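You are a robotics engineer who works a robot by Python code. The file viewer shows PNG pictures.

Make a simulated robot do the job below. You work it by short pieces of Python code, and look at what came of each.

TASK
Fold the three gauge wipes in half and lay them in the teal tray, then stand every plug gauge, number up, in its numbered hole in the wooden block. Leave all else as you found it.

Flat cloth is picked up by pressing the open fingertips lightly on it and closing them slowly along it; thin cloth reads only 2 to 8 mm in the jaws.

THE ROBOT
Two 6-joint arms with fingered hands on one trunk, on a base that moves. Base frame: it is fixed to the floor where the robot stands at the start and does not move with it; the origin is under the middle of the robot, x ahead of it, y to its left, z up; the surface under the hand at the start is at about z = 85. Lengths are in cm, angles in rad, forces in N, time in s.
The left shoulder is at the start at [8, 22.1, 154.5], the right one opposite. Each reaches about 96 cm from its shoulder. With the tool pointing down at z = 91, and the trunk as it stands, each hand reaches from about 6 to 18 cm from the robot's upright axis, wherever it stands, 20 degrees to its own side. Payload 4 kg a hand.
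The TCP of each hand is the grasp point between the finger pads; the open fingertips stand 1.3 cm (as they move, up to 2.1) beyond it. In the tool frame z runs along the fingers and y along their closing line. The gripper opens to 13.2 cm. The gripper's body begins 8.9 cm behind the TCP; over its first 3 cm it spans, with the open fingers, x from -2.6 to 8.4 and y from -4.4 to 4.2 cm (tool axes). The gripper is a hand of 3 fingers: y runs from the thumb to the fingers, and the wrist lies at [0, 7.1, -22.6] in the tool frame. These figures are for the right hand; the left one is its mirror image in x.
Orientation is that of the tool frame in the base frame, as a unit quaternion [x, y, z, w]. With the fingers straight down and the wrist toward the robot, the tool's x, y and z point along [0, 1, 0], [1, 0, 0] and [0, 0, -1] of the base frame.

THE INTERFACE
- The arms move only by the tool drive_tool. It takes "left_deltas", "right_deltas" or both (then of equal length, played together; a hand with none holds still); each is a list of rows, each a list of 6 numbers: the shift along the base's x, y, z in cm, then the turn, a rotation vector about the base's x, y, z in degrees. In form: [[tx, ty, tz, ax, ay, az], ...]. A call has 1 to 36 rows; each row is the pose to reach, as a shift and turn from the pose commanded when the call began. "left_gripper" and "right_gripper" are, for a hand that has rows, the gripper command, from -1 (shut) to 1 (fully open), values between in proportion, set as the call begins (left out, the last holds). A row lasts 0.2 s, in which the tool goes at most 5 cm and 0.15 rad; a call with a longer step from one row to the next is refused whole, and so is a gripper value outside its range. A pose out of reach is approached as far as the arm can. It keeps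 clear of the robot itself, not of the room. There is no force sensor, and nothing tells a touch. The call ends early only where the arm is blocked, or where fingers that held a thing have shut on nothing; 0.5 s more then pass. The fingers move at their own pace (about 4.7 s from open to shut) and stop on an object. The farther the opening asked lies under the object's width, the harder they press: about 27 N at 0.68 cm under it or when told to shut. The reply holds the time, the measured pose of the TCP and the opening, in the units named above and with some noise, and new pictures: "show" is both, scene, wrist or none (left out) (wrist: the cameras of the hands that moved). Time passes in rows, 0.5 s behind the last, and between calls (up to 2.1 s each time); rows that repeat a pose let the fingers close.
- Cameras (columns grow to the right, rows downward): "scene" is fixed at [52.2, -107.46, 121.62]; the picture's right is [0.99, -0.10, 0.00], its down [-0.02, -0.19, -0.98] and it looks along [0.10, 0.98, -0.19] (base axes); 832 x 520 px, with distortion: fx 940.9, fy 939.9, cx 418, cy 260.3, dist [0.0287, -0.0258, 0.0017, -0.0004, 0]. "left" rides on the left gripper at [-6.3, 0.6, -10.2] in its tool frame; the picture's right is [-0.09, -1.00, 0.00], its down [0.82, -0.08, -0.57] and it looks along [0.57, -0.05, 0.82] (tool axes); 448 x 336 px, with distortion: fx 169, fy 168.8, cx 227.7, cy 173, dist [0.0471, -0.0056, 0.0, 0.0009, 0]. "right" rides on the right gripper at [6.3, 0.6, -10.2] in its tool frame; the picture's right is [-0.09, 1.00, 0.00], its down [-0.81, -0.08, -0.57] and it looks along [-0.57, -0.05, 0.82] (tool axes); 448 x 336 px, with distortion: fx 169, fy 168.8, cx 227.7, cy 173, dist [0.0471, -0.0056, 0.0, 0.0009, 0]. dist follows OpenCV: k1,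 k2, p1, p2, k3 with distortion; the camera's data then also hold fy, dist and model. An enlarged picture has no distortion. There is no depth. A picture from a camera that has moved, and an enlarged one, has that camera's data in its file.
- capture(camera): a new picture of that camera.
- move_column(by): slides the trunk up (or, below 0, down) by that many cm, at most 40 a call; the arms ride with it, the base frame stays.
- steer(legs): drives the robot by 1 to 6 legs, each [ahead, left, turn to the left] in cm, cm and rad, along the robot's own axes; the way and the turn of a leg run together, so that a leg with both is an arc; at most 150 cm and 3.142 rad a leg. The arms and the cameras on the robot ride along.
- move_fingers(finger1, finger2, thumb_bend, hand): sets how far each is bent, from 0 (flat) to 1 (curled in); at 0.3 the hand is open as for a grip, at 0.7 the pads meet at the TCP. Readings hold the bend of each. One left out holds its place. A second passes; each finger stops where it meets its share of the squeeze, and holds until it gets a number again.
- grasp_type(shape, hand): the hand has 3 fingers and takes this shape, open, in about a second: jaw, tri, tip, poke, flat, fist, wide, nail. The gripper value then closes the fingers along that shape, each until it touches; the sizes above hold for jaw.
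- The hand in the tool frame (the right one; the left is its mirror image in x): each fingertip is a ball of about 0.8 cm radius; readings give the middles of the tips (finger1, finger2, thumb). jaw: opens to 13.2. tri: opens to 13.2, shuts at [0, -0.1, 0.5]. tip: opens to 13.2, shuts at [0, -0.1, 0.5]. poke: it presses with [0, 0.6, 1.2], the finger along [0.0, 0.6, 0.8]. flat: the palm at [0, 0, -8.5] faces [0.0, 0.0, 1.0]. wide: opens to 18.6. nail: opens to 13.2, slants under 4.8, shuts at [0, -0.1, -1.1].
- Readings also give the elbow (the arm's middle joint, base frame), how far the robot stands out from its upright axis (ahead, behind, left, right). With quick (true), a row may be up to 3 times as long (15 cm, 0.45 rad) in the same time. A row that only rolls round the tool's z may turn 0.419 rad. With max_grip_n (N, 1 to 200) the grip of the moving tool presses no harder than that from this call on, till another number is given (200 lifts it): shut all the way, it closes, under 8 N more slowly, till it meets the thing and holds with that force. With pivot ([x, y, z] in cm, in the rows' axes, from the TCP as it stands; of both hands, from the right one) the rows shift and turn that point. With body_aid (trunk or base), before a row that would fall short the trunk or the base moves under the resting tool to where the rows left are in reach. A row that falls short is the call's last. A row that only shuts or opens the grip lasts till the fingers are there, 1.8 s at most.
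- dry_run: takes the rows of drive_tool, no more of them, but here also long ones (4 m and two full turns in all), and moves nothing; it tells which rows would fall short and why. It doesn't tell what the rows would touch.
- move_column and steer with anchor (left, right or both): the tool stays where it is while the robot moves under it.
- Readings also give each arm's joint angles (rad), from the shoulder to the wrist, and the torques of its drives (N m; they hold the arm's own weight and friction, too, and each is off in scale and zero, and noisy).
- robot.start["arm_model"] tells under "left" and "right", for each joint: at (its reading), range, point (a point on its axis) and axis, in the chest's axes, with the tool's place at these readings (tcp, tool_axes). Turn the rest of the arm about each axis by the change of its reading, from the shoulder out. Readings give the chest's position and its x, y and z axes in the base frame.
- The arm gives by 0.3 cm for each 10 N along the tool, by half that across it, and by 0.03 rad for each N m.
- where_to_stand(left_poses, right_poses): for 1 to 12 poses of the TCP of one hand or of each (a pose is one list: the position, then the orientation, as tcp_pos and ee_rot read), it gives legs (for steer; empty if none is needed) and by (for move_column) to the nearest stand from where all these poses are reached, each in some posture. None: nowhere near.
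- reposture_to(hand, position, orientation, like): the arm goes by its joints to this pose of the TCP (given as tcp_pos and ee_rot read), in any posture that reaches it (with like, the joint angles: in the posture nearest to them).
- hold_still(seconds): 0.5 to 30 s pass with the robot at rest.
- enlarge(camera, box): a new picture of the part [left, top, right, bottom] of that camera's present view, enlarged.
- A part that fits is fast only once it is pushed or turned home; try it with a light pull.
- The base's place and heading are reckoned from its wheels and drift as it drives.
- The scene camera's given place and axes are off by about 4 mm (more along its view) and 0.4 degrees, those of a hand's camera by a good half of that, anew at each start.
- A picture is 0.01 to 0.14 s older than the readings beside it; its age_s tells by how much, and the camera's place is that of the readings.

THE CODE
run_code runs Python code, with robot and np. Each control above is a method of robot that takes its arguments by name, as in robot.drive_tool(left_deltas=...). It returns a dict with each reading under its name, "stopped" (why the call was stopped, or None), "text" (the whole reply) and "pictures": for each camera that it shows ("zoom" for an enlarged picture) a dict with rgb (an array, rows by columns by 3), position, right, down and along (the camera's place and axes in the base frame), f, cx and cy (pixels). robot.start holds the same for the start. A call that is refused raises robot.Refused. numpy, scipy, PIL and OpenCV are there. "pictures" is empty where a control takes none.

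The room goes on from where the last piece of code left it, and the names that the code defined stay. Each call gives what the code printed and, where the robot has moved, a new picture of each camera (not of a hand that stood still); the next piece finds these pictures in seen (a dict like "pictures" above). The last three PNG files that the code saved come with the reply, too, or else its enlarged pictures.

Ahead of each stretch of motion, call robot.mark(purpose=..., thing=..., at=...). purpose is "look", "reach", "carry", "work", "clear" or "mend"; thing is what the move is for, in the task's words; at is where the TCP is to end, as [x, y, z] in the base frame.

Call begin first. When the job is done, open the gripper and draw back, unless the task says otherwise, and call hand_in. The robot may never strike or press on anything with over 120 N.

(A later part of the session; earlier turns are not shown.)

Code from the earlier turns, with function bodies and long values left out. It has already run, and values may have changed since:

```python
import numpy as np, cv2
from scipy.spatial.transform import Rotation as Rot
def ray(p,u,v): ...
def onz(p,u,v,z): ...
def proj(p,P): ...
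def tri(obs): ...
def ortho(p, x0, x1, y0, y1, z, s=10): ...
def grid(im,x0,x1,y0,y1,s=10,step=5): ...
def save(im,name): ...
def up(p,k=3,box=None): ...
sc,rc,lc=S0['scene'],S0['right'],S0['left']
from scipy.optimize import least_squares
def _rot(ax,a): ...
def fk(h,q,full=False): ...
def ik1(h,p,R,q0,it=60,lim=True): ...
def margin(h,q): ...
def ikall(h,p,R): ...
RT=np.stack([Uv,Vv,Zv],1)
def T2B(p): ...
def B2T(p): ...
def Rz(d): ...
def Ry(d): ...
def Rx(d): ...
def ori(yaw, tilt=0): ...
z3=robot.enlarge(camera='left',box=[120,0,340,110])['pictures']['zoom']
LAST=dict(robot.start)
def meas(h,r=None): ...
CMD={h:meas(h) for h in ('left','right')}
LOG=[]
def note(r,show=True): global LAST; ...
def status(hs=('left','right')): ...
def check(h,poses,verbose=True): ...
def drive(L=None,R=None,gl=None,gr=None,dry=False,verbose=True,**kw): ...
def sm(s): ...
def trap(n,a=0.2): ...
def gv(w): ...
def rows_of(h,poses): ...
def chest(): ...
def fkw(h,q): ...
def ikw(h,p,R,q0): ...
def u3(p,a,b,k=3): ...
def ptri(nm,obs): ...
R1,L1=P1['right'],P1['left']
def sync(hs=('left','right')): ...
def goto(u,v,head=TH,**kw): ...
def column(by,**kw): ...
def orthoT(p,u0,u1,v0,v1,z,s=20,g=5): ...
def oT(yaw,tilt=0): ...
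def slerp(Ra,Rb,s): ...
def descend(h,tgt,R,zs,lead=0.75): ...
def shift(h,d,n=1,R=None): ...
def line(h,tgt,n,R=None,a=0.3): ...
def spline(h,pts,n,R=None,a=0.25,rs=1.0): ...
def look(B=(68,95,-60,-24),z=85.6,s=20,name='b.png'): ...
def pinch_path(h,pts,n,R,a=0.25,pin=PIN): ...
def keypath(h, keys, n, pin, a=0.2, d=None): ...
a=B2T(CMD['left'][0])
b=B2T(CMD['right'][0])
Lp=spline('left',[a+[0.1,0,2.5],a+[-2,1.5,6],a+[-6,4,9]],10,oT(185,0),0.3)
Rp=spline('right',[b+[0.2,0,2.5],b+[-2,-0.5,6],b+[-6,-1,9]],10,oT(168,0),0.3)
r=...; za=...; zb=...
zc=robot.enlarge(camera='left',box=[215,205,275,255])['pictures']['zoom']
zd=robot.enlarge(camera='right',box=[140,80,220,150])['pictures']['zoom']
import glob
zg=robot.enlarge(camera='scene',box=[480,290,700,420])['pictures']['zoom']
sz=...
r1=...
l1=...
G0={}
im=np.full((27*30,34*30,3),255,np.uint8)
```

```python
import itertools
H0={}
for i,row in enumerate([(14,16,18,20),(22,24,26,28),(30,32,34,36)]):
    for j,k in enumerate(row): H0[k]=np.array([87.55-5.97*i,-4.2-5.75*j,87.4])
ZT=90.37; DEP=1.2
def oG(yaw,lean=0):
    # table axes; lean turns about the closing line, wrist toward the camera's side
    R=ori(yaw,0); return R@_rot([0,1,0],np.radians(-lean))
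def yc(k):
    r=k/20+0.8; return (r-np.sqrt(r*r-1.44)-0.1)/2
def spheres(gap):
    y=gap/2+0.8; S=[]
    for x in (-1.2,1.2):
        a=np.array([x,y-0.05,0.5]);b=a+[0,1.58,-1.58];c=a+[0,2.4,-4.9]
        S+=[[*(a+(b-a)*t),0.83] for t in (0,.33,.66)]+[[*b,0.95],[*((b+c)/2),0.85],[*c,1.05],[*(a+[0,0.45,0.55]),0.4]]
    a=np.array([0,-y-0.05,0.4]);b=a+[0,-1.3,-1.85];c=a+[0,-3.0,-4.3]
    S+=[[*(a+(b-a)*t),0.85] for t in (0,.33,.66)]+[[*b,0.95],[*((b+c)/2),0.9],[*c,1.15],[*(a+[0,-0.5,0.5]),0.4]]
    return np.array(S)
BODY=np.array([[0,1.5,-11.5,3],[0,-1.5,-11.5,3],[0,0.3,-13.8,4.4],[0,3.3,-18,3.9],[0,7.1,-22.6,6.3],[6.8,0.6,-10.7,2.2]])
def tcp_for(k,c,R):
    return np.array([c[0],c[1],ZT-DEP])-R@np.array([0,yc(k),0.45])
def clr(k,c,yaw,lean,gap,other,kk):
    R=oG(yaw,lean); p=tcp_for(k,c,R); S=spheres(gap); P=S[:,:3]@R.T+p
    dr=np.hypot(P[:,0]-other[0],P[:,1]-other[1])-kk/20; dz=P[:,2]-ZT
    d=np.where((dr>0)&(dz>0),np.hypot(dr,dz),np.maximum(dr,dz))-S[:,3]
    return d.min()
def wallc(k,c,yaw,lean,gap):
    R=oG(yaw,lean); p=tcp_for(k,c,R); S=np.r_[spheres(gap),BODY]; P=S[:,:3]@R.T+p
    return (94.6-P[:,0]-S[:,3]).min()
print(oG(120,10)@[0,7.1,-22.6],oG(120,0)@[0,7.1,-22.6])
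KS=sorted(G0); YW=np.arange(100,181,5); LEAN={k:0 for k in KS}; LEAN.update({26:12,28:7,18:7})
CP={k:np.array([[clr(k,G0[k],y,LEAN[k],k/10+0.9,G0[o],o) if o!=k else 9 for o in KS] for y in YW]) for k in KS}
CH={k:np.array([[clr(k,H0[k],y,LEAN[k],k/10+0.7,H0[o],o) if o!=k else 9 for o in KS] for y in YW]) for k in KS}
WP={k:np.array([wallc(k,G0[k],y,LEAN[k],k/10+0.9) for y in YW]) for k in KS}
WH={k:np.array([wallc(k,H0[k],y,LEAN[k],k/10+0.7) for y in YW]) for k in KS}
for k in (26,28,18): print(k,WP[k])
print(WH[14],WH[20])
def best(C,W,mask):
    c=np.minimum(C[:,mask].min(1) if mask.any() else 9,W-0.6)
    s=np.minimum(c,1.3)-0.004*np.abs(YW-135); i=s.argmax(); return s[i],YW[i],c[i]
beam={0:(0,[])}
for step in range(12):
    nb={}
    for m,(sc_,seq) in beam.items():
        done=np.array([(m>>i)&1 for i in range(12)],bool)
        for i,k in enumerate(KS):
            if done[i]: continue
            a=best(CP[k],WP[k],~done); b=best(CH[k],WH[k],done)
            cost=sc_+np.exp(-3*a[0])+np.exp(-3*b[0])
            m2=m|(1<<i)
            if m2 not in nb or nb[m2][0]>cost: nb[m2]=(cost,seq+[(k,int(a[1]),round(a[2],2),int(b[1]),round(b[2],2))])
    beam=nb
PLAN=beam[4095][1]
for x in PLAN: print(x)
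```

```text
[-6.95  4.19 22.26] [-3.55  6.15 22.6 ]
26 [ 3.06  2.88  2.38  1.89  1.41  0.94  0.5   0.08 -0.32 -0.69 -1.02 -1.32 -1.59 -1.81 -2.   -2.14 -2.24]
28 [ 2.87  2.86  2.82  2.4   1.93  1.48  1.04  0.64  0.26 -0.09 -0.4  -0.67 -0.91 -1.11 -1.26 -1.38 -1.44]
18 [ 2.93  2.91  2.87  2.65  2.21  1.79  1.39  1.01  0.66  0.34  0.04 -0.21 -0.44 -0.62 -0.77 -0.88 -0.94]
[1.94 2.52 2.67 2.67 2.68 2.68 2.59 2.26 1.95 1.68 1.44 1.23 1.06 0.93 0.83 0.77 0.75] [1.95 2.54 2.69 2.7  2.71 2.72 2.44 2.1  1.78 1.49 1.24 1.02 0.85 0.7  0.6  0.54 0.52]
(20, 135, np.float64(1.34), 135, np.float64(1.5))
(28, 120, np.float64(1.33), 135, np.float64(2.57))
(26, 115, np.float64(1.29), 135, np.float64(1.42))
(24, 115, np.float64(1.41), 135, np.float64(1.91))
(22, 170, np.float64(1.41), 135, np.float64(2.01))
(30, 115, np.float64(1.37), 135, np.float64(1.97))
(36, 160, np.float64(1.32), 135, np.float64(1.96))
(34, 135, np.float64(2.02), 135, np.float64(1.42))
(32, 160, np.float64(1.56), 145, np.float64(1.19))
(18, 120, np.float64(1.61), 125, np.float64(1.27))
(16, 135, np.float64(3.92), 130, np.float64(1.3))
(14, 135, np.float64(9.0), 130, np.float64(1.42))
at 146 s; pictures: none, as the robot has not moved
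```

```python
def both(i,k,done):
    cp=np.minimum(CP[k][:,~done].min(1),WP[k]-0.6); ch=np.minimum(CH[k][:,done].min(1) if done.any() else 9,WH[k]-0.6)
    c=np.exp(-3*np.minimum(cp,1.4))[:,None]+np.exp(-3*np.minimum(ch,1.4))[None,:]+0.0008*np.abs(YW[:,None]-YW[None,:])+0.0003*(np.abs(YW[:,None]-135)+np.abs(YW[None,:]-135))
    a,b=np.unravel_index(c.argmin(),c.shape); return c[a,b],(k,int(YW[a]),round(float(cp[a]),2),int(YW[b]),round(float(ch[b]),2))
beam={0:(0,[])}
for step in range(12):
    nb={}
    for m,(sc_,seq) in beam.items():
        done=np.array([(m>>i)&1 for i in range(12)],bool)
        for i,k in enumerate(KS):
            if done[i] or (step==0 and k not in (30,24)) or (step<3 and k in (14,16,26,28,18)): continue
            c,x=both(i,k,done); m2=m|(1<<i)
            if m2 not in nb or nb[m2][0]>sc_+c: nb[m2]=(sc_+c,seq+[x])
    beam=nb
PLAN=beam[4095][1]
for x in PLAN: print(x)
poses=[]
for k,yp,_,yh,_ in PLAN:
    for c,y in ((G0[k],yp),(H0[k],yh)):
        R=oG(y,LEAN[k]); p=tcp_for(k,c,R)
        poses+=[(k,p,R),(k,p+[0,0,7.5],R)]
res=[]
for bu in (12,13.5):
  for bv in (24,28,32):
    for zc in (122,126,130):
      for hd in (0,15):
        Rb=Rz(hd); worst=[9,9,999]; bad=[]
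        for k,p,R in poses:
            q,e=ik1('right',Rb.T@(p-[bu+0.4,bv-0.3,zc]),Rb.T@R,[0,0.7,0,1.0,-0.8,-1.3,-2.0],30)
            if e>2e-3: bad.append(k)
            else:
                worst[0]=min(worst[0],q[3]);worst[1]=min(worst[1],q[5]+2.007);worst[2]=min(worst[2],fk('right',q,True)[2][2][2]+zc)
        print(bu,bv,zc,hd,'bad',bad,'elbow angle %.2f wrist margin %.2f elbow z %.0f'%tuple(worst))
```

```text
(30, 115, 1.37, 115, 9.0)
(20, 135, 1.34, 135, 1.5)
(36, 160, 1.32, 160, 5.23)
(28, 115, 1.8, 115, 1.53)
(26, 110, 1.78, 135, 1.42)
(34, 135, 1.16, 135, 1.42)
(32, 180, 1.37, 180, 2.71)
(18, 120, 1.61, 125, 1.27)
(16, 135, 3.92, 135, 1.61)
(24, 125, 6.01, 125, 1.18)
(14, 135, 9.0, 135, 1.66)
(22, 125, 7.99, 125, 1.27)
12 24 122 0 bad [30, 36, 36, 32, 32, 24] elbow angle 0.50 wrist margin 0.01 elbow z 93
12 24 122 15 bad [30, 30, 30, 36, 36, 34, 32, 32, 24, 24, 22] elbow angle 1.08 wrist margin 0.02 elbow z 91
12 24 126 0 bad [30, 36, 36, 32, 32, 24] elbow angle 0.29 wrist margin 0.07 elbow z 96
12 24 126 15 bad [30, 36, 36, 32, 32, 24] elbow angle 1.03 wrist margin 0.00 elbow z 93
12 24 130 0 bad [36, 36, 26, 32, 32] elbow angle 0.48 wrist margin 0.01 elbow z 99
12 24 130 15 bad [30, 36, 36, 32, 32, 24] elbow angle 0.96 wrist margin 0.07 elbow z 96
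12 28 122 0 bad [30, 36, 36, 32, 32, 24] elbow angle 0.73 wrist margin 0.03 elbow z 93
12 28 122 15 bad [30, 30, 30, 36, 36, 32, 32, 24, 24, 22] elbow angle 1.19 wrist margin 0.00 elbow z 91
12 28 126 0 bad [30, 36, 36, 32, 32, 24] elbow angle 0.65 wrist margin 0.10 elbow z 96
12 28 126 15 bad [30, 36, 36, 32, 32, 24] elbow angle 1.14 wrist margin 0.02 elbow z 93
12 28 130 0 bad [36, 36, 32, 32] elbow angle 0.50 wrist margin 0.04 elbow z 99
12 28 130 15 bad [30, 36, 36, 32, 32, 24] elbow angle 1.08 wrist margin 0.09 elbow z 96
12 32 122 0 bad [30, 36, 36, 32, 32, 24] elbow angle 0.82 wrist margin 0.05 elbow z 93
12 32 122 15 bad [30, 36, 36, 32, 32, 24, 24, 22] elbow angle 1.11 wrist margin 0.00 elbow z 90
12 32 126 0 bad [36, 36, 32, 32, 24] elbow angle 0.75 wrist margin -0.00 elbow z 96
12 32 126 15 bad [30, 36, 36, 32, 32, 24] elbow angle 1.06 wrist margin 0.04 elbow z 93
12 32 130 0 bad [36, 36, 32, 32] elbow angle 0.65 wrist margin 0.05 elbow z 99
12 32 130 15 bad [36, 36, 32, 32, 24] elbow angle 0.99 wrist margin 0.01 elbow z 96
13.5 24 122 0 bad [30, 30, 30, 36, 36, 32, 32, 24] elbow angle 0.69 wrist margin 0.00 elbow z 92
13.5 24 122 15 bad [30, 30, 30, 36, 36, 34, 32, 32, 24, 24, 22] elbow angle 1.17 wrist margin -0.00 elbow z 90
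13.5 24 126 0 bad [30, 36, 36, 32, 32, 24] elbow angle 0.60 wrist margin 0.05 elbow z 95
13.5 24 126 15 bad [30, 30, 36, 36, 32, 32, 24, 24] elbow angle 1.12 wrist margin 0.01 elbow z 93
13.5 24 130 0 bad [30, 36, 36, 32, 32] elbow angle 0.43 wrist margin 0.01 elbow z 98
13.5 24 130 15 bad [30, 36, 36, 32, 32, 24] elbow angle 1.05 wrist margin 0.05 elbow z 96
13.5 28 122 0 bad [30, 36, 36, 32, 32, 24] elbow angle 0.86 wrist margin 0.01 elbow z 92
13.5 28 122 15 bad [30, 30, 30, 36, 36, 34, 32, 32, 24, 24, 22] elbow angle 1.27 wrist margin 0.01 elbow z 90
13.5 28 126 0 bad [30, 36, 36, 32, 32, 24] elbow angle 0.80 wrist margin 0.07 elbow z 95
13.5 28 126 15 bad [30, 36, 36, 32, 32, 24, 24] elbow angle 1.22 wrist margin 0.01 elbow z 93
13.5 28 130 0 bad [36, 36, 32, 32] elbow angle 0.70 wrist margin 0.01 elbow z 98
13.5 28 130 15 bad [30, 36, 36, 32, 32, 24] elbow angle 1.16 wrist margin 0.07 elbow z 96
13.5 32 122 0 bad [30, 36, 36, 32, 32, 24] elbow angle 0.94 wrist margin 0.02 elbow z 92
13.5 32 122 15 bad [30, 30, 36, 36, 34, 32, 32, 24, 24, 22] elbow angle 1.19 wrist margin 0.01 elbow z 90
13.5 32 126 0 bad [30, 36, 36, 32, 32, 24] elbow angle 0.88 wrist margin 0.09 elbow z 95
13.5 32 126 15 bad [30, 36, 36, 32, 32, 24] elbow angle 1.14 wrist margin 0.02 elbow z 92
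13.5 32 130 0 bad [36, 36, 32, 32] elbow angle 0.79 wrist margin 0.03 elbow z 98
13.5 32 130 15 bad [30, 36, 36, 32, 32, 24] elbow angle 1.08 wrist margin 0.08 elbow z 95
at 146 s; pictures: none, as the robot has not moved
```

```python
def feas(k,c,y,bu,bv,zc,hd):
    Rb=Rz(hd); R=oG(y,LEAN[k]); p=tcp_for(k,c,R); m=9; q=[0,0.7,0,1.0,-0.8,-1.3,-2.0]
    for dz in (0,7):
        q,e=ik1('right',Rb.T@(p+[0,0,dz]-[bu+0.4,bv-0.3,zc]),Rb.T@R,q,25)
        if e>2e-3: return -1
        m=min(m,q[3]-0.35,q[5]+2.007,3.0+q[6])
    return m
def plan(bu,bv,zc,hd):
    FP={k:np.array([feas(k,G0[k],y,bu,bv,zc,hd) for y in YW]) for k in KS}
    FH={k:np.array([feas(k,H0[k],y,bu,bv,zc,hd) for y in YW]) for k in KS}
    def both(i,k,done):
        cp=np.minimum(CP[k][:,~done].min(1),WP[k]-0.6); ch=np.minimum(CH[k][:,done].min(1) if done.any() else 9,WH[k]-0.6)
        c=(np.exp(-3*np.minimum(cp,1.4))+5*(FP[k]<0.1))[:,None]+(np.exp(-3*np.minimum(ch,1.4))+5*(FH[k]<0.1))[None,:]+0.0008*np.abs(YW[:,None]-YW[None,:])+0.0003*(np.abs(YW[:,None]-132)+np.abs(YW[None,:]-132))
        a,b=np.unravel_index(c.argmin(),c.shape); return c[a,b],(k,int(YW[a]),round(float(cp[a]),2),int(YW[b]),round(float(ch[b]),2),round(float(FP[k][a]),2),round(float(FH[k][b]),2))
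    beam={0:(0,[])}
    for step in range(12):
        nb={}
        for m,(sc_,seq) in beam.items():
            done=np.array([(m>>i)&1 for i in range(12)],bool)
            for i,k in enumerate(KS):
                if done[i] or (step==0 and k not in (30,24)) or (step<2 and k in (14,16,26,28,18)): continue
                c,x=both(i,k,done); m2=m|(1<<i)
                if m2 not in nb or nb[m2][0]>sc_+c: nb[m2]=(sc_+c,seq+[x])
        beam=nb
    return beam[4095]
for st in ((12,30,133,0),(11,30,134,8)):
    c,pl=plan(*st); print(st,c)
    for x in pl: print('  ',x)
```

```text
(12, 30, 133, 0) 0.5571032358811404
   (30, 115, 1.37, 115, 9.0, 0.11, 0.28)
   (20, 130, 1.39, 130, 1.84, 0.44, 0.25)
   (28, 115, 1.8, 115, 3.57, 0.47, 0.59)
   (26, 110, 1.78, 135, 1.42, 0.14, 0.32)
   (24, 155, 1.41, 150, 1.96, 0.33, 0.1)
   (36, 160, 1.32, 135, 1.96, 0.3, 0.15)
   (34, 135, 2.02, 135, 1.42, 0.29, 0.22)
   (32, 180, 1.37, 145, 1.19, 0.11, 0.14)
   (18, 120, 1.61, 125, 1.27, 0.46, 0.55)
   (16, 125, 4.48, 125, 1.57, 0.38, 0.52)
   (14, 130, 9.0, 130, 1.99, 0.31, 0.58)
   (22, 125, 7.99, 125, 1.27, 0.27, 0.44)
(11, 30, 134, 8) 0.5630712645682289
   (24, 155, 1.41, 145, 6.72, 0.32, 0.16)
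   (20, 130, 1.39, 130, 1.84, 0.43, 0.36)
   (22, 170, 1.41, 150, 2.93, 0.34, 0.15)
   (28, 115, 1.8, 115, 3.57, 0.44, 0.55)
   (26, 110, 1.78, 140, 1.42, 0.39, 0.2)
   (30, 115, 1.37, 115, 2.55, 0.11, 0.28)
   (36, 160, 1.32, 135, 1.96, 0.28, 0.12)
   (34, 135, 2.02, 135, 1.42, 0.28, 0.19)
   (32, 160, 1.56, 145, 1.19, 0.44, 0.11)
   (18, 120, 1.61, 125, 1.27, 0.43, 0.52)
   (16, 125, 4.48, 125, 1.57, 0.35, 0.57)
   (14, 130, 9.0, 130, 1.42, 0.31, 0.54)
at 146 s; pictures: none, as the robot has not moved
```

```python
print('locker foot',B2T(onz(*u3(z3,530,358,2),0)),B2T(onz(*u3(z3,435,666,2),0)),B2T(onz(lc,250,90,0)),B2T(onz(lc,222,185,0)),B2T(onz(*u3(R1,490,620),0)))
for v in (40,60,100):
    o,d=ray(sc,592,250); o=B2T(o); d=B2T(d); print(v,o+d*(v-o[1])/d[1])
c,PLAN=plan(12,30,133,0)
bx,by,bh=LAST['robot x, y, heading']; bT=B2T([bx,by,0]); print(bT)
Lp=spline('left',[[68,-22,104],[bT[0]+42,bT[1]+23,110]],18,oT(205,20),0.3)
Rp=line('right',[bT[0]+63,bT[1]-17.5,106],18,oT(125,0))
r=drive(Lp,Rp,dry=True)
```

```text
locker foot [102.49  54.32   0.  ] [101.32 115.23   0.  ] [102.5   53.55   0.  ] [ 99.62 137.62  -0.  ] [103.08 126.95   0.  ]
40 [84.92 40.   96.59]
60 [86.89 60.   92.9 ]
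100 [ 90.85 100.    85.52]
[  9.9  -35.19   0.  ]
left n 18 ikerr 0.1755 margin 0.00 dq 0.13 step 2.80 ang 0.058 qend [-0.08 -0.15  2.57 -0.35 -1.58 -2.75]
right n 18 ikerr 0.0001 margin 0.16 dq 0.05 step 0.80 ang 0.059 qend [-0.21  0.56  1.68 -0.66 -1.85 -2.29]
left hand would fall short: row 14, 15, 16, 17, 18 (row 14: joint 3 at its end (1 is at the shoulder); short by 1.1 cm and 0.017 rad; the last pose is in reach with the trunk moved by 10.0 cm; with body_aid the robot looks for a place from which the rows are in reach)
left fingertips at the last pose, as now bent (base frame): [[45.9, -21.3, 108.4], [46.5, -23.6, 108.8], [51.6, -20.9, 110.5]]
right fingertips at the last pose, as now bent (base frame): [[59.4, -63.2, 105.5], [61.6, -62.3, 105.5], [62.9, -68.1, 105.6]]
at 146 s; pictures: scene
```

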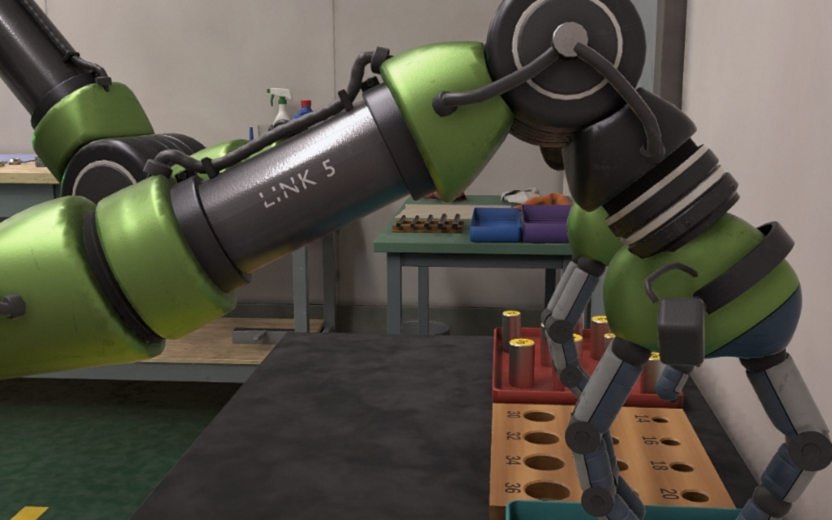

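```python
Lp=spline('left',[[70,-22.5,103],[bT[0]+50,bT[1]+23,105]],16,oT(205,10),0.3)
Rp=line('right',[bT[0]+63,bT[1]-17.5,106],16,oT(125,0))
r=drive(Lp,Rp,dry=True)
if 'every row is in reach' in r['text']:
    robot.mark(purpose='reach',thing='plug gauge 30',at=T2B([74.4,12.5,89.6]).tolist())
    r=drive(Lp,Rp,gr=gv(4.2))
    r=goto(12.0,30.0)
    if not r['stopped']: r=column(-7)
```

```text
left n 16 ikerr 0.0000 margin 0.21 dq 0.11 step 2.50 ang 0.052 qend [-0.05  0.07  2.35 -0.31 -1.61 -2.77]
right n 16 ikerr 0.0001 margin 0.16 dq 0.05 step 0.90 ang 0.067 qend [-0.21  0.56  1.68 -0.66 -1.85 -2.29]
every row is in reach
left fingertips at the last pose, as now bent (base frame): [[53.6, -22.7, 104.0], [54.2, -25.0, 104.1], [59.5, -22.4, 105.1]]
right fingertips at the last pose, as now bent (base frame): [[59.4, -63.2, 105.5], [61.6, -62.3, 105.5], [62.9, -68.1, 105.6]]
t 149.3 stopped None base [3.1, -36.42, -0.194] chest [3.3, -36.67, 140.02] out [68.0, 29.0, 32.0, 31.0]
  left T [ 59.91 -12.03 104.99] err [ 0.    0.16 -0.01] rot err [-0.04 -0.16  0.04] gap 4.23 q [-0.05  0.07  2.36 -0.31 -1.61 -2.77]
     tips [[-1.23, 2.93, 0.46], [1.11, 2.89, 0.49], [-0.02, -2.99, 0.3]] tq [ 2.07  9.37  5.75 -0.03  0.43 -0.24]
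  right T [ 72.96 -52.5  105.99] err [ 0.06  0.19 -0.01] rot err [-0.04  0.11  0.09] gap 4.21 q [-0.21  0.56  1.69 -0.67 -1.86 -2.3 ]
     tips [[1.24, 2.91, 0.46], [-1.22, 2.86, 0.47], [-0.02, -2.96, 0.44]] tq [-0.53 17.74  6.38 -0.5   0.23  0.  ]
leg [1.9488074020199748, 65.19013971999735, 0.004631776158615264]
t 153.6 stopped None base [17.75, 27.41, -0.201] chest [18.04, 27.49, 140.01] out [68.0, 29.0, 32.0, 30.0]
  left T [ 62.51  53.3  104.99] err [0. 0. 0.] rot err [0. 0. 0.] gap 4.23 q [-0.05  0.07  2.36 -0.31 -1.61 -2.77]
     tips [[-1.23, 2.93, 0.46], [1.11, 2.89, 0.49], [-0.02, -2.99, 0.3]] tq [ 1.69  8.97  6.45 -0.07  0.44 -0.11]
  right T [ 75.2   12.69 106.01] err [0. 0. 0.] rot err [0. 0. 0.] gap 4.21 q [-0.21  0.56  1.69 -0.67 -1.86 -2.3 ]
     tips [[1.24, 2.91, 0.46], [-1.22, 2.86, 0.47], [-0.02, -2.96, 0.44]] tq [-0.08 17.63  6.34 -0.67  0.19 -0.02]
base T [12.27 30.26  0.  ] -11.516451682129548
t 154.9 stopped None base [17.75, 27.41, -0.201] chest [18.05, 27.41, 133.03] out [68.0, 29.0, 32.0, 31.0]
  left T [62.57 53.27 98.12] err [0. 0. 0.] rot err [0. 0. 0.] gap 4.23 q [-0.05  0.07  2.37 -0.31 -1.61 -2.77]
     tips [[-1.23, 2.93, 0.46], [1.11, 2.89, 0.49], [-0.02, -2.99, 0.3]] tq [ 1.83  8.27  6.07 -0.12  0.6  -0.12]
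  right T [75.17 12.66 99.09] err [0. 0. 0.] rot err [0. 0. 0.] gap 4.21 q [-0.21  0.56  1.7  -0.67 -1.86 -2.3 ]
     tips [[1.24, 2.91, 0.46], [-1.22, 2.86, 0.47], [-0.02, -2.96, 0.44]] tq [-0.82 17.36  6.39 -0.45  0.31 -0.08]
at 155 s; pictures: scene, right, left
```

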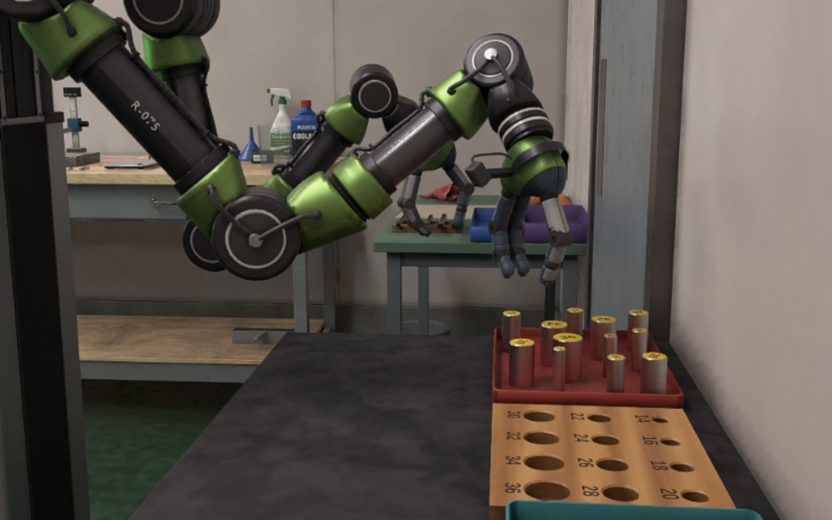

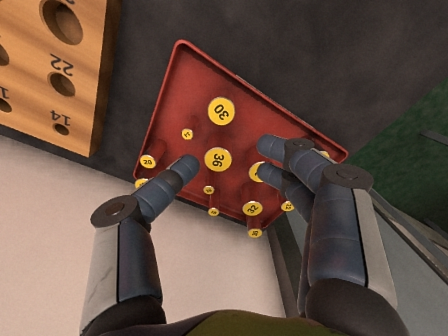

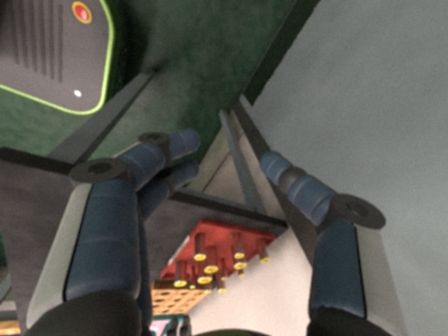

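```python
from scipy import ndimage as ndi
def zoom_at(cam,P,half_cm,base=None,minw=None):
    base=base or robot.capture(camera=cam)['pictures'][cam]
    P=np.array(P,float); c=proj(base,P)[0]; H,W=base['rgb'].shape[:2]
    dirs=np.r_[np.eye(3),-np.eye(3)]*half_cm; q=proj(base,P+dirs)
    hh=max(np.abs(q-c)[:,1].max(),np.abs(q-c)[:,0].max()*H/W,H/12); hw=hh*W/H
    l=int(np.clip(c[0]-hw,0,W-2*hw)); t=int(np.clip(c[1]-hh,0,H-2*hh))
    return robot.enlarge(camera=cam,box=[l,t,min(W,int(l+2*hw)),min(H,int(t+2*hh))])['pictures']['zoom']
def rays(p,uv):
    uv=np.asarray(uv,float)
    if 'dist' in p:
        K=np.array([[p['f'],0,p['cx']],[0,p.get('fy',p['f']),p['cy']],[0,0,1.]])
        xy=cv2.undistortPoints(uv[None],K,np.array(p['dist'],float))[0]
    else: xy=(uv-[p['cx'],p['cy']])/p['f']
    return np.array(p['along'])+xy[:,:1]*np.array(p['right'])+xy[:,1:]*np.array(p['down'])
def onzs(p,uv,z):
    d=rays(p,uv); o=np.array(p['position']); return o+d*((z-o[2])/d[:,2:3])
def yellowness(rgb):
    f=rgb.astype(float); return (np.minimum(f[...,0],f[...,1])-f[...,2])
def samp(im,uv): return ndi.map_coordinates(im,[uv[...,1],uv[...,0]],order=1,mode='constant',cval=np.nan)
def circ_fit(P,c0,r0,fixr=False,fs=0.015):
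    f=lambda x:np.hypot(P[:,0]-x[0],P[:,1]-x[1])-(r0 if fixr else x[2])
    s=least_squares(f,[c0[0],c0[1],r0],loss='cauchy',f_scale=fs); res=f(s.x)
    return s.x,np.abs(res)<2.5*fs,res
def label_pts(z,cB,r,zt):
    Y=ndi.gaussian_filter(yellowness(z['rgb']),0.7)
    m=ndi.binary_fill_holes(ndi.binary_closing(Y>60,iterations=2)); lab,n=ndi.label(m)
    c=proj(z,[cB[0],cB[1],zt])[0]; bestl=None
    for i in range(1,n+1):
        yy,xx=np.nonzero(lab==i)
        if len(yy)<80: continue
        d=np.hypot(xx.mean()-c[0],yy.mean()-c[1])
        if bestl is None or d<bestl[0]: bestl=(d,i)
    if bestl is None: return None
    cs,_=cv2.findContours((lab==bestl[1]).astype(np.uint8),cv2.RETR_EXTERNAL,cv2.CHAIN_APPROX_NONE)
    pts=max(cs,key=len)[:,0].astype(float); P=onzs(z,pts,zt)
    x,ok,_=circ_fit(P,P.mean(0),r,fs=0.03)
    a=np.linspace(0,2*np.pi,90,endpoint=False); rr=x[2]+np.linspace(-0.16,0.16,65)
    W=np.stack([x[0]+np.cos(a)[:,None]*rr,x[1]+np.sin(a)[:,None]*rr,np.full((90,65),zt)],-1)
    uv=proj(z,W.reshape(-1,3)).reshape(90,65,2); S=samp(Y,uv); out=[]
    for i in range(90):
        s=S[i]
        if np.isnan(s).any(): continue
        hi=np.median(s[:16]); lo=np.median(s[-16:])
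        if hi<70 or hi-lo<55: continue
        th=(hi+lo)/2; j=np.nonzero((s[:-1]>=th)&(s[1:]<th))[0]
        if len(j)==0: continue
        j=j[np.abs(j-32).argmin()]; t=(s[j]-th)/(s[j]-s[j+1]); out.append(uv[i,j]*(1-t)+uv[i,j+1]*t)
    return np.array(out) if len(out)>20 else None
OBS=[]
def camof(z): return {k:z[k] for k in ('position','right','down','along','f','cx','cy')}
def measure_tops(ks,Gd,cam='right',zt=None,store=True,tag=None):
    base=robot.capture(camera=cam)['pictures'][cam]; out={}; tiles=[]
    for k in ks:
        cB=T2B(Gd[k]); h=ZT if zt is None else zt; c=proj(base,[cB[0],cB[1],h])[0]
        if not(5<c[0]<base['rgb'].shape[1]-5 and 5<c[1]<base['rgb'].shape[0]-5): continue
        z=zoom_at(cam,[cB[0],cB[1],h],k/20+0.9,base); pts=label_pts(z,cB,k/20-0.1,h)
        if pts is None: print(k,'none'); continue
        P=onzs(z,pts,h); x,ok,res=circ_fit(P,P.mean(0),k/20-0.1)
        cT=B2T([x[0],x[1],h]); print(k,'T',cT,'d',(cT-Gd[k])[:2],'r-r0 %.3f'%(x[2]-k/20),'n',ok.sum(),'rms %.3f'%res[ok].std())
        if ok.sum()>45 and np.linalg.norm((cT-Gd[k])[:2])<1.5:
            out[k]=cT
            if store: OBS.append(dict(kind='top',k=k,cam=cam,z=camof(z),pts=pts[ok],tcp=meas('right'),tag=tag))
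        im=z['rgb'].copy()
        for p in pts[ok]: cv2.circle(im,(int(round(p[0])),int(round(p[1]))),1,(0,255,0),-1)
        tiles.append(cv2.resize(im,(336,250)))
    while len(tiles)%4: tiles.append(np.zeros((250,336,3),np.uint8))
    if tiles: save(np.vstack([np.hstack(tiles[i:i+4]) for i in range(0,len(tiles),4)]),'tops_%s.png'%cam)
    return out
GA=measure_tops(KS,G0,tag='A')
GS=measure_tops(KS,G0,'scene',tag='S')
```

```text
14 T [78.54  9.2  90.37] d [-0.1  -1.05] r-r0 -0.098 n 90 rms 0.001
16 T [85.08 15.16 90.37] d [-0.09 -1.27] r-r0 -0.102 n 90 rms 0.002
18 T [88.93 17.9  90.37] d [-0.06 -1.27] r-r0 -0.105 n 90 rms 0.003
20 T [84.61  6.19 90.37] d [-0.15 -1.19] r-r0 -0.097 n 90 rms 0.001
22 T [81.93 27.53 90.37] d [ 0.26 -0.93] r-r0 -0.106 n 66 rms 0.005
24 none
26 T [90.12 26.88 90.37] d [ 0.17 -1.18] r-r0 -0.110 n 90 rms 0.004
28 T [88.91  6.92 90.37] d [-0.16 -1.29] r-r0 -0.096 n 31 rms 0.003
30 T [74.3  11.49 90.37] d [-0.07 -1.01] r-r0 -0.092 n 90 rms 0.001
32 T [85.17 22.99 90.37] d [ 0.18 -0.97] r-r0 -0.105 n 90 rms 0.003
34 T [78.68 20.03 90.37] d [ 0.05 -1.11] r-r0 -0.101 n 45 rms 0.003
36 T [79.86 13.99 90.37] d [-0.07 -1.19] r-r0 -0.096 n 90 rms 0.002
14 T [78.68 10.61 90.37] d [0.04 0.36] r-r0 -0.097 n 90 rms 0.003
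16 T [85.19 16.72 90.37] d [0.02 0.29] r-r0 -0.111 n 90 rms 0.010
18 T [89.06 19.57 90.37] d [0.07 0.4 ] r-r0 -0.108 n 90 rms 0.008
20 T [84.82  7.74 90.37] d [0.06 0.36] r-r0 -0.095 n 90 rms 0.005
22 T [81.85 29.04 90.37] d [0.18 0.58] r-r0 -0.107 n 90 rms 0.008
24 T [73.31 26.56 90.37] d [-0.06  0.16] r-r0 -0.096 n 90 rms 0.005
26 T [90.18 28.62 90.37] d [0.23 0.56] r-r0 -0.121 n 88 rms 0.016
28 T [89.16  8.56 90.37] d [0.09 0.34] r-r0 -0.092 n 90 rms 0.005
30 T [74.39 12.81 90.37] d [0.02 0.31] r-r0 -0.092 n 90 rms 0.005
32 T [85.18 24.55 90.37] d [0.19 0.59] r-r0 -0.119 n 90 rms 0.015
34 T [78.67 21.46 90.37] d [0.04 0.31] r-r0 -0.104 n 90 rms 0.011
36 T [79.94 15.42 90.37] d [0.01 0.23] r-r0 -0.096 n 90 rms 0.007
at 155 s; pictures: tops_right.png, tops_scene.png
```

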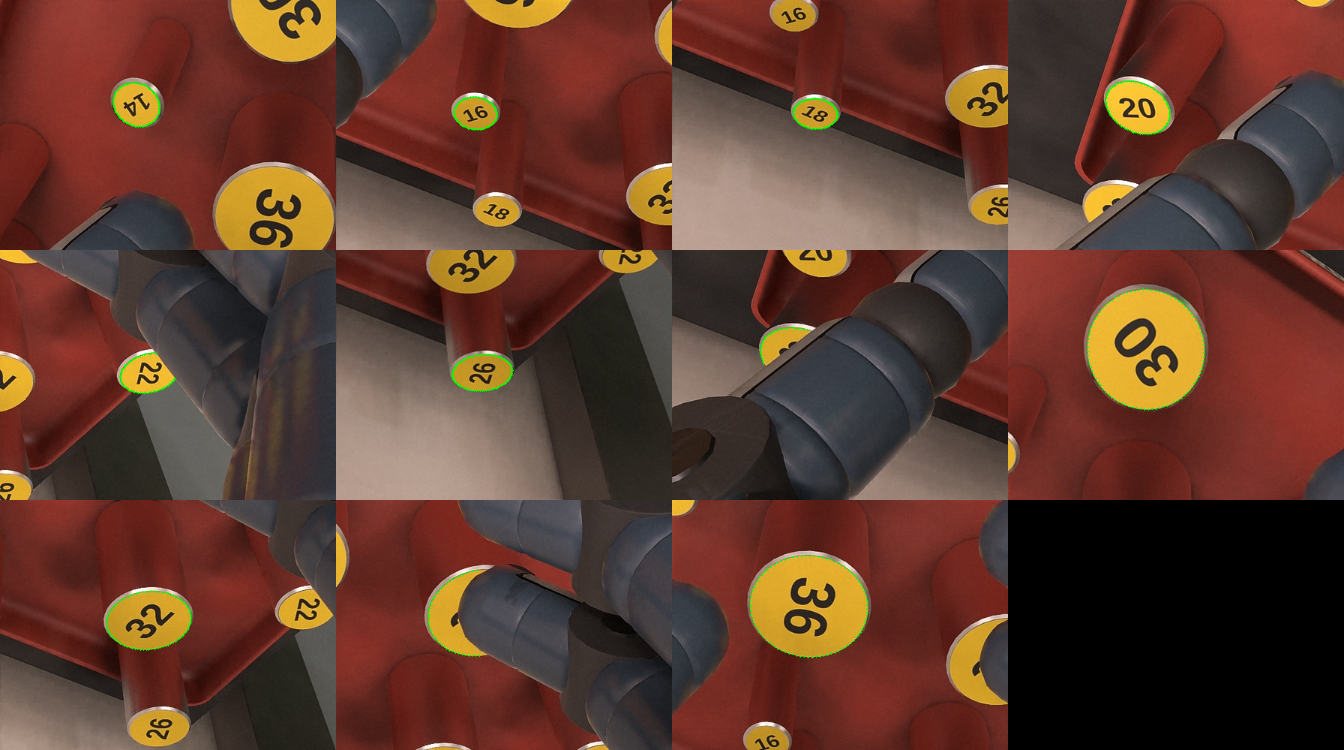

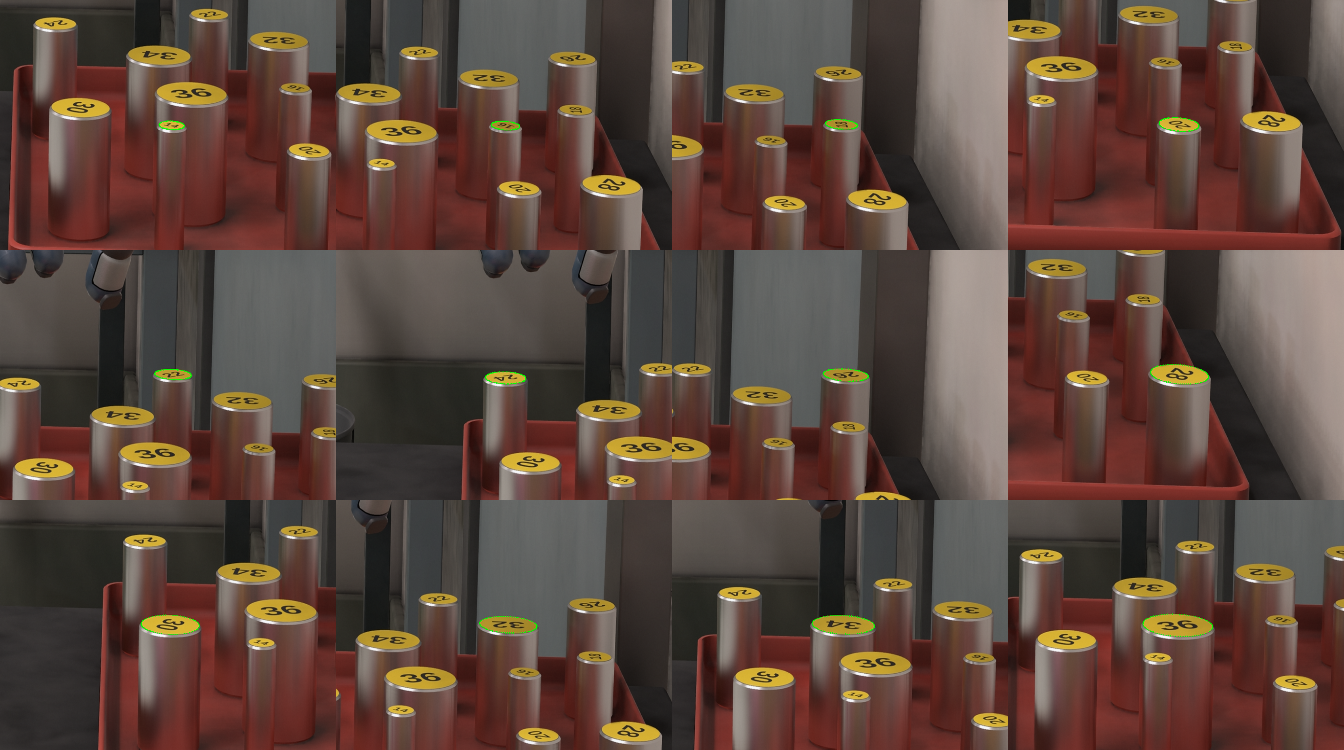

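```python
G={k:(GA[k] if k in GA else GS[k]+[-0.1,-1.35,0]) for k in KS}
def RG(yaw,lean=0): return RT@oG(yaw,lean)
def grasp_pose(k,c,yaw,dz=0):
    R=oG(yaw,LEAN[k]); return T2B(tcp_for(k,c,R)+[0,0,dz]),RT@R
p,R=grasp_pose(30,G[30],117,3.3)
Rp=line('right',B2T(p),7,R)
check('right',Rp)
r=drive(None,Rp,gr=gv(4.1))
GB=measure_tops(KS,G,tag='B')
```

```text
right n 7 ikerr 0.0000 margin 0.18 dq 0.04 step 1.30 ang 0.028 qend [-0.2   0.48  1.61 -0.68 -1.8  -2.12]
t 156.8 stopped None base [17.75, 27.41, -0.201] chest [17.98, 27.41, 133.06] out [67.0, 29.0, 32.0, 30.0]
  right T [74.33 11.35 92.87] err [-0.02 -0.04 -0.05] rot err [-0.04  0.11 -0.05] gap 4.19 q [-0.2   0.47  1.63 -0.69 -1.81 -2.13]
     tips [[1.24, 2.91, 0.46], [-1.2, 2.79, 0.47], [-0.02, -2.96, 0.44]] tq [ 1.02 17.11  7.44 -0.59  0.1   0.08]
14 T [78.51  9.16 90.37] d [-0.03 -0.05] r-r0 -0.093 n 28 rms 0.001
16 T [85.02 15.09 90.37] d [-0.06 -0.08] r-r0 -0.106 n 90 rms 0.002
18 T [88.84 17.8  90.37] d [-0.1 -0.1] r-r0 -0.112 n 90 rms 0.003
20 T [88.77  6.93 90.37] d [4.16 0.74] r-r0 0.232 n 32 rms 0.005
22 T [85.11 22.9  90.37] d [ 3.17 -4.63] r-r0 0.365 n 25 rms 0.001
24 T [73.43 25.25 90.37] d [0.22 0.04] r-r0 -0.111 n 30 rms 0.001
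26 T [90.02 26.7  90.37] d [-0.11 -0.17] r-r0 -0.122 n 90 rms 0.006
28 T [88.79  6.9  90.37] d [-0.27 -0.31] r-r0 -0.125 n 39 rms 0.003
30 T [74.29 11.46 90.37] d [-0.   -0.03] r-r0 -0.096 n 90 rms 0.002
32 T [85.12 22.87 90.37] d [-0.06 -0.12] r-r0 -0.117 n 90 rms 0.007
34 T [78.28 20.06 90.37] d [-0.29 -0.04] r-r0 -1.547 n 50 rms 0.015
36 T [79.84 13.94 90.37] d [-0.02 -0.05] r-r0 -0.104 n 90 rms 0.003
at 157 s; pictures: scene, right, tops_right.png
```

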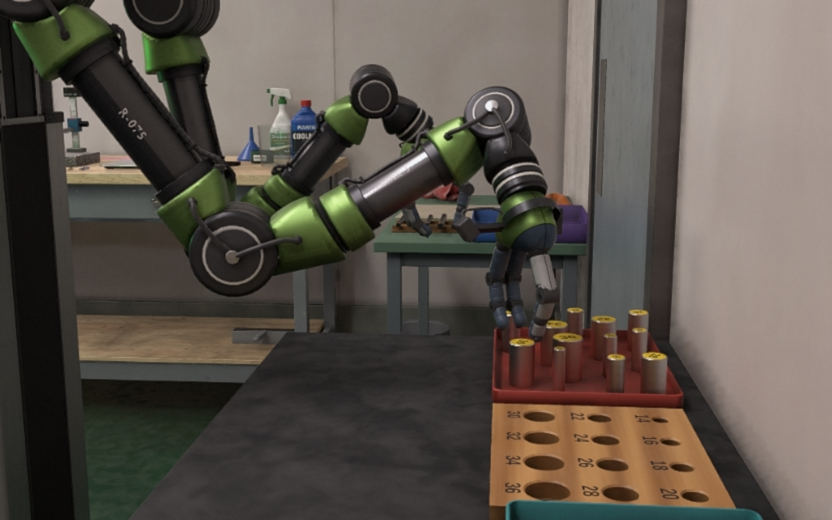

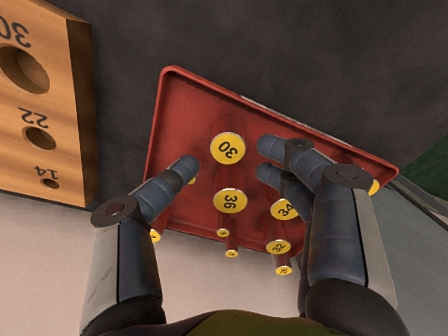

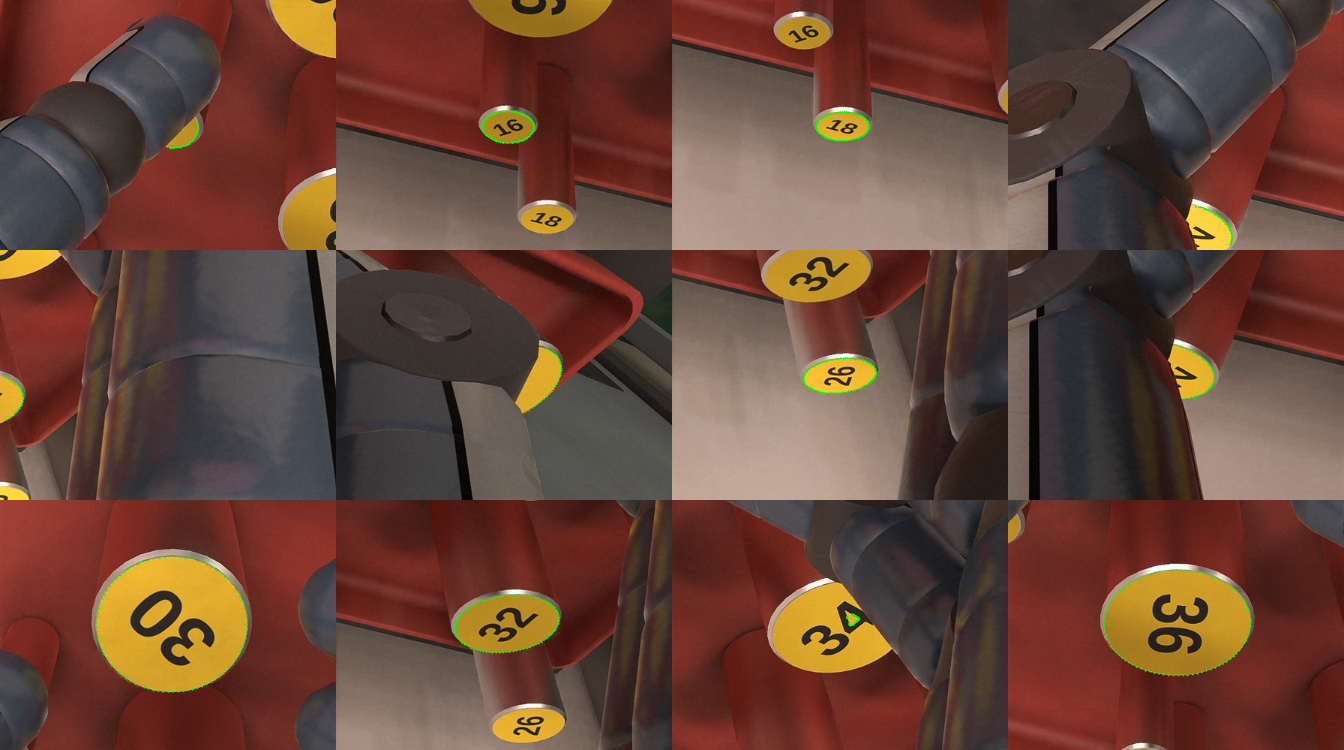

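```python
def okobs(o):
    P=onzs(o['z'],o['pts'],ZT); x,ok,res=circ_fit(P,P.mean(0),o['k']/20-0.1); return -0.135<x[2]-o['k']/20<-0.07
OBS=[o for o in OBS if okobs(o)]; print(len(OBS))
base=robot.capture(camera='right')['pictures']['right']
p,R=meas('right')
print('cam in tool',R.T@(np.array(base['position'])-p),R.T@base['right'],R.T@base['along'])
tiles=[]
for t in np.array([[1.2,2.87,0.48],[-1.2,2.85,0.48],[0,-2.96,0.41]]):
    c=p+R@t; z=zoom_at('right',c,1.3,base); im=cv2.resize(z['rgb'],None,fx=1,fy=1)
    d=c-z['position']; D=np.linalg.norm(d); d/=D; e1=np.cross(d,[0,0,1.]); e1/=np.linalg.norm(e1); e2=np.cross(d,e1)
    a=np.linspace(0,2*np.pi,60)
    for q in proj(z,c+0.8*(np.cos(a)[:,None]*e1+np.sin(a)[:,None]*e2)): cv2.circle(im,(int(round(q[0])),int(round(q[1]))),1,(0,255,0),-1)
    tiles.append(im); print('px per cm',z['f']/(d@z['along']*D))
save(np.hstack(tiles),'a.png')
zh=robot.enlarge(camera='right',box=[0,30,110,112])['pictures']['zoom']; save(up(zh,2),'b.png')
```

```text
27
cam in tool [  6.49   0.73 -10.18] [-0.09  1.    0.  ] [-0.57 -0.05  0.82]
px per cm 86.69378572275421
px per cm 77.19154909964962
px per cm 79.8497985570463
at 157 s; pictures: a.png, b.png
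```

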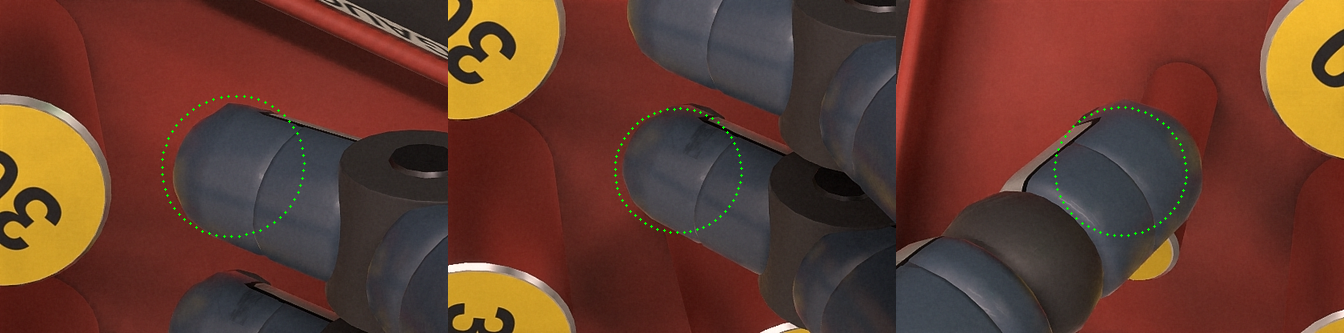

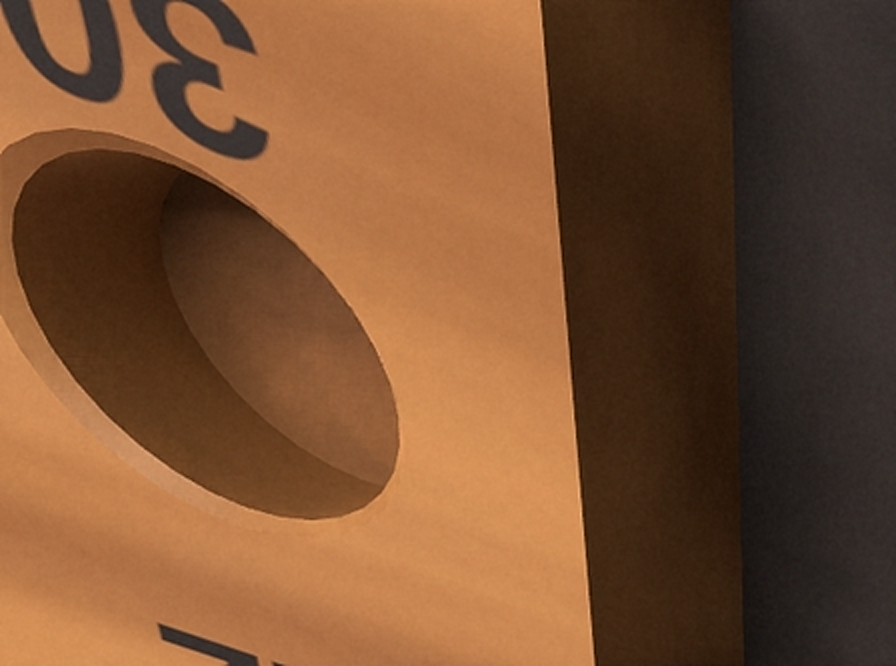

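```python
for i in range(4):
    b=robot.capture(camera='right')['pictures']['right']; print(b['position'],np.round(b['along'],4).tolist(),np.round(b['right'],4).tolist(),b['age_s'])
print(LAST['right_tcp_pos'],LAST['right_ee_rot'])
import json
print(open('now.json').read()[:1500])
fs=sorted(glob.glob('pics/*right*.json')); print(len(fs)); print(open(fs[-1]).read())
```

```text
[ 68.72  -3.95 103.06] [0.5638, 0.1071, -0.8189] [-0.1881, 0.9821, -0.001] 0.106
[ 68.72  -3.95 103.06] [0.5638, 0.1071, -0.8189] [-0.1881, 0.9821, -0.001] 0.106
[ 68.72  -3.95 103.06] [0.5638, 0.1071, -0.8189] [-0.1881, 0.9821, -0.001] 0.106
[ 68.72  -3.95 103.06] [0.5638, 0.1071, -0.8189] [-0.1881, 0.9821, -0.001] 0.106
[75.14, -2.85, 92.87] [-0.14, 0.99, 0.0, -0.001]
{"scene": "pics/254_scene", "right": "pics/254_right", "left": "pics/254_left"}
83
{"position": [68.72, -3.95, 103.06], "right": [-0.1881, 0.9821, -0.001], "down": [0.8041, 0.1547, 0.5739], "along": [0.5638, 0.1071, -0.8189], "f": 169.0, "cx": 227.7, "cy": 173.0, "fy": 168.8, "dist": [0.0471, -0.0056, 0.0, 0.0009, 0], "model": "radial", "age_s": 0.106}
at 157 s; pictures: none, as the robot has not moved
```

```python
LG=[{k:v for k,v in robot.start.items() if k!='pictures'}]+[l for l in LOG if 'right_tcp_pos' in l]
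rows=[];seenp=set()
for f in fs:
    j=json.load(open(f)); key=tuple(j['position'])
    if key in seenp: continue
    seenp.add(key); C=np.array([j['right'],j['down'],j['along']]).T
    bst=None
    for l in LG:
        p,R=meas('right',l); a=R.T@(np.array(j['position'])-p); e=np.linalg.norm(a-[6.3,0.6,-10.2])+10*np.linalg.norm(R.T@C[:,2]-[-0.57,-0.05,0.82])
        if bst is None or e<bst[0]: bst=(e,a,R,p,R.T@C)
    if bst[0]<0.8: rows.append((f[5:8],)+bst)
M0=rows[0][5]
for n,e,a,R,p,M in rows: print(n,a,'yaw %.0f'%np.degrees(np.arctan2(R[1,1],R[0,1])),np.degrees(Rot.from_matrix(M@M0.T).as_rotvec()))
```

```text
000 [  6.42   0.41 -10.19] yaw 0 [-0.  0. -0.]
020 [  6.27   0.74 -10.19] yaw -180 [ 0.03  0.11 -0.06]
024 [  6.3    0.78 -10.2 ] yaw 169 [ 0.13  0.15 -0.03]
027 [  6.32   0.66 -10.31] yaw 169 [-0.05  0.09 -0.07]
030 [  6.32   0.72 -10.23] yaw 169 [ 0.08  0.03 -0.16]
034 [  6.32   0.74 -10.18] yaw 169 [ 0.03  0.06 -0.02]
037 [  6.29   0.76 -10.17] yaw 169 [ 0.07  0.14 -0.07]
039 [  6.31   0.78 -10.19] yaw 169 [ 0.08  0.14 -0.01]
042 [  6.3    0.77 -10.21] yaw 164 [ 0.08  0.08 -0.1 ]
046 [  6.32   0.77 -10.19] yaw 166 [ 0.09  0.05 -0.  ]
050 [  6.3    0.74 -10.18] yaw 165 [ 0.08  0.04 -0.06]
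056 [  6.31   0.74 -10.16] yaw 165 [ 0.07  0.04 -0.06]
059 [  6.32   0.78 -10.19] yaw 165 [ 0.09  0.04 -0.06]
062 [  6.3    0.77 -10.26] yaw 167 [0.04 0.07 0.02]
066 [  6.32   0.71 -10.31] yaw 166 [ 0.06 -0.03 -0.09]
070 [  6.3    0.77 -10.28] yaw 167 [0.13 0.13 0.02]
075 [  6.26   0.74 -10.19] yaw 167 [0.07 0.03 0.02]
081 [  6.28   0.76 -10.23] yaw 167 [0.09 0.03 0.01]
085 [  6.34   0.76 -10.18] yaw 166 [ 0.02  0.06 -0.03]
089 [  6.38   0.74 -10.19] yaw 152 [ 0.1   0.06 -0.09]
097 [  6.3    0.7  -10.26] yaw 170 [0.16 0.11 0.01]
102 [  6.3    0.7  -10.33] yaw 166 [ 0.05  0.03 -0.  ]
107 [  6.24   0.78 -10.22] yaw 166 [ 0.06  0.15 -0.02]
111 [  6.32   0.77 -10.22] yaw 166 [ 0.09  0.14 -0.05]
116 [  6.3    0.75 -10.2 ] yaw 167 [ 0.06  0.16 -0.05]
119 [  6.3    0.76 -10.2 ] yaw 169 [ 0.04  0.14 -0.04]
122 [  6.3    0.79 -10.18] yaw 168 [ 0.18  0.1  -0.02]
125 [  6.27   0.91 -10.22] yaw 168 [ 0.11 -0.05 -0.11]
126 [  6.25   0.91 -10.27] yaw 168 [0.13 0.07 0.  ]
130 [  6.31   0.75 -10.19] yaw 168 [ 0.04  0.07 -0.03]
133 [  6.31   0.75 -10.18] yaw 163 [0.09 0.04 0.07]
138 [  6.33   0.77 -10.2 ] yaw 162 [0.08 0.11 0.1 ]
142 [  6.32   0.77 -10.18] yaw 162 [0.04 0.03 0.08]
153 [  6.3    0.75 -10.2 ] yaw 166 [0.07 0.11 0.  ]
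159 [  6.3    0.75 -10.18] yaw 169 [ 0.    0.1  -0.01]
164 [  6.31   0.66 -10.18] yaw 169 [0.06 0.07 0.04]
168 [  6.31   0.63 -10.19] yaw 169 [-0.04  0.06  0.03]
174 [  6.29   0.75 -10.2 ] yaw 169 [0.05 0.21 0.03]
182 [  6.3    0.75 -10.18] yaw 164 [ 0.09  0.13 -0.03]
186 [  6.12   0.77 -10.21] yaw 164 [ 0.03  0.25 -0.02]
191 [  6.35   0.77 -10.2 ] yaw 154 [0.1  0.11 0.05]
195 [  6.35   0.76 -10.19] yaw 154 [ 0.11  0.1  -0.03]
200 [  6.34   0.78 -10.19] yaw 157 [ 0.19  0.07 -0.02]
213 [  6.47   0.74 -10.19] yaw 114 [0.15 0.08 0.05]
241 [  6.49   0.73 -10.18] yaw 106 [0.15 0.02 0.  ]
at 157 s; pictures: none, as the robot has not moved
```

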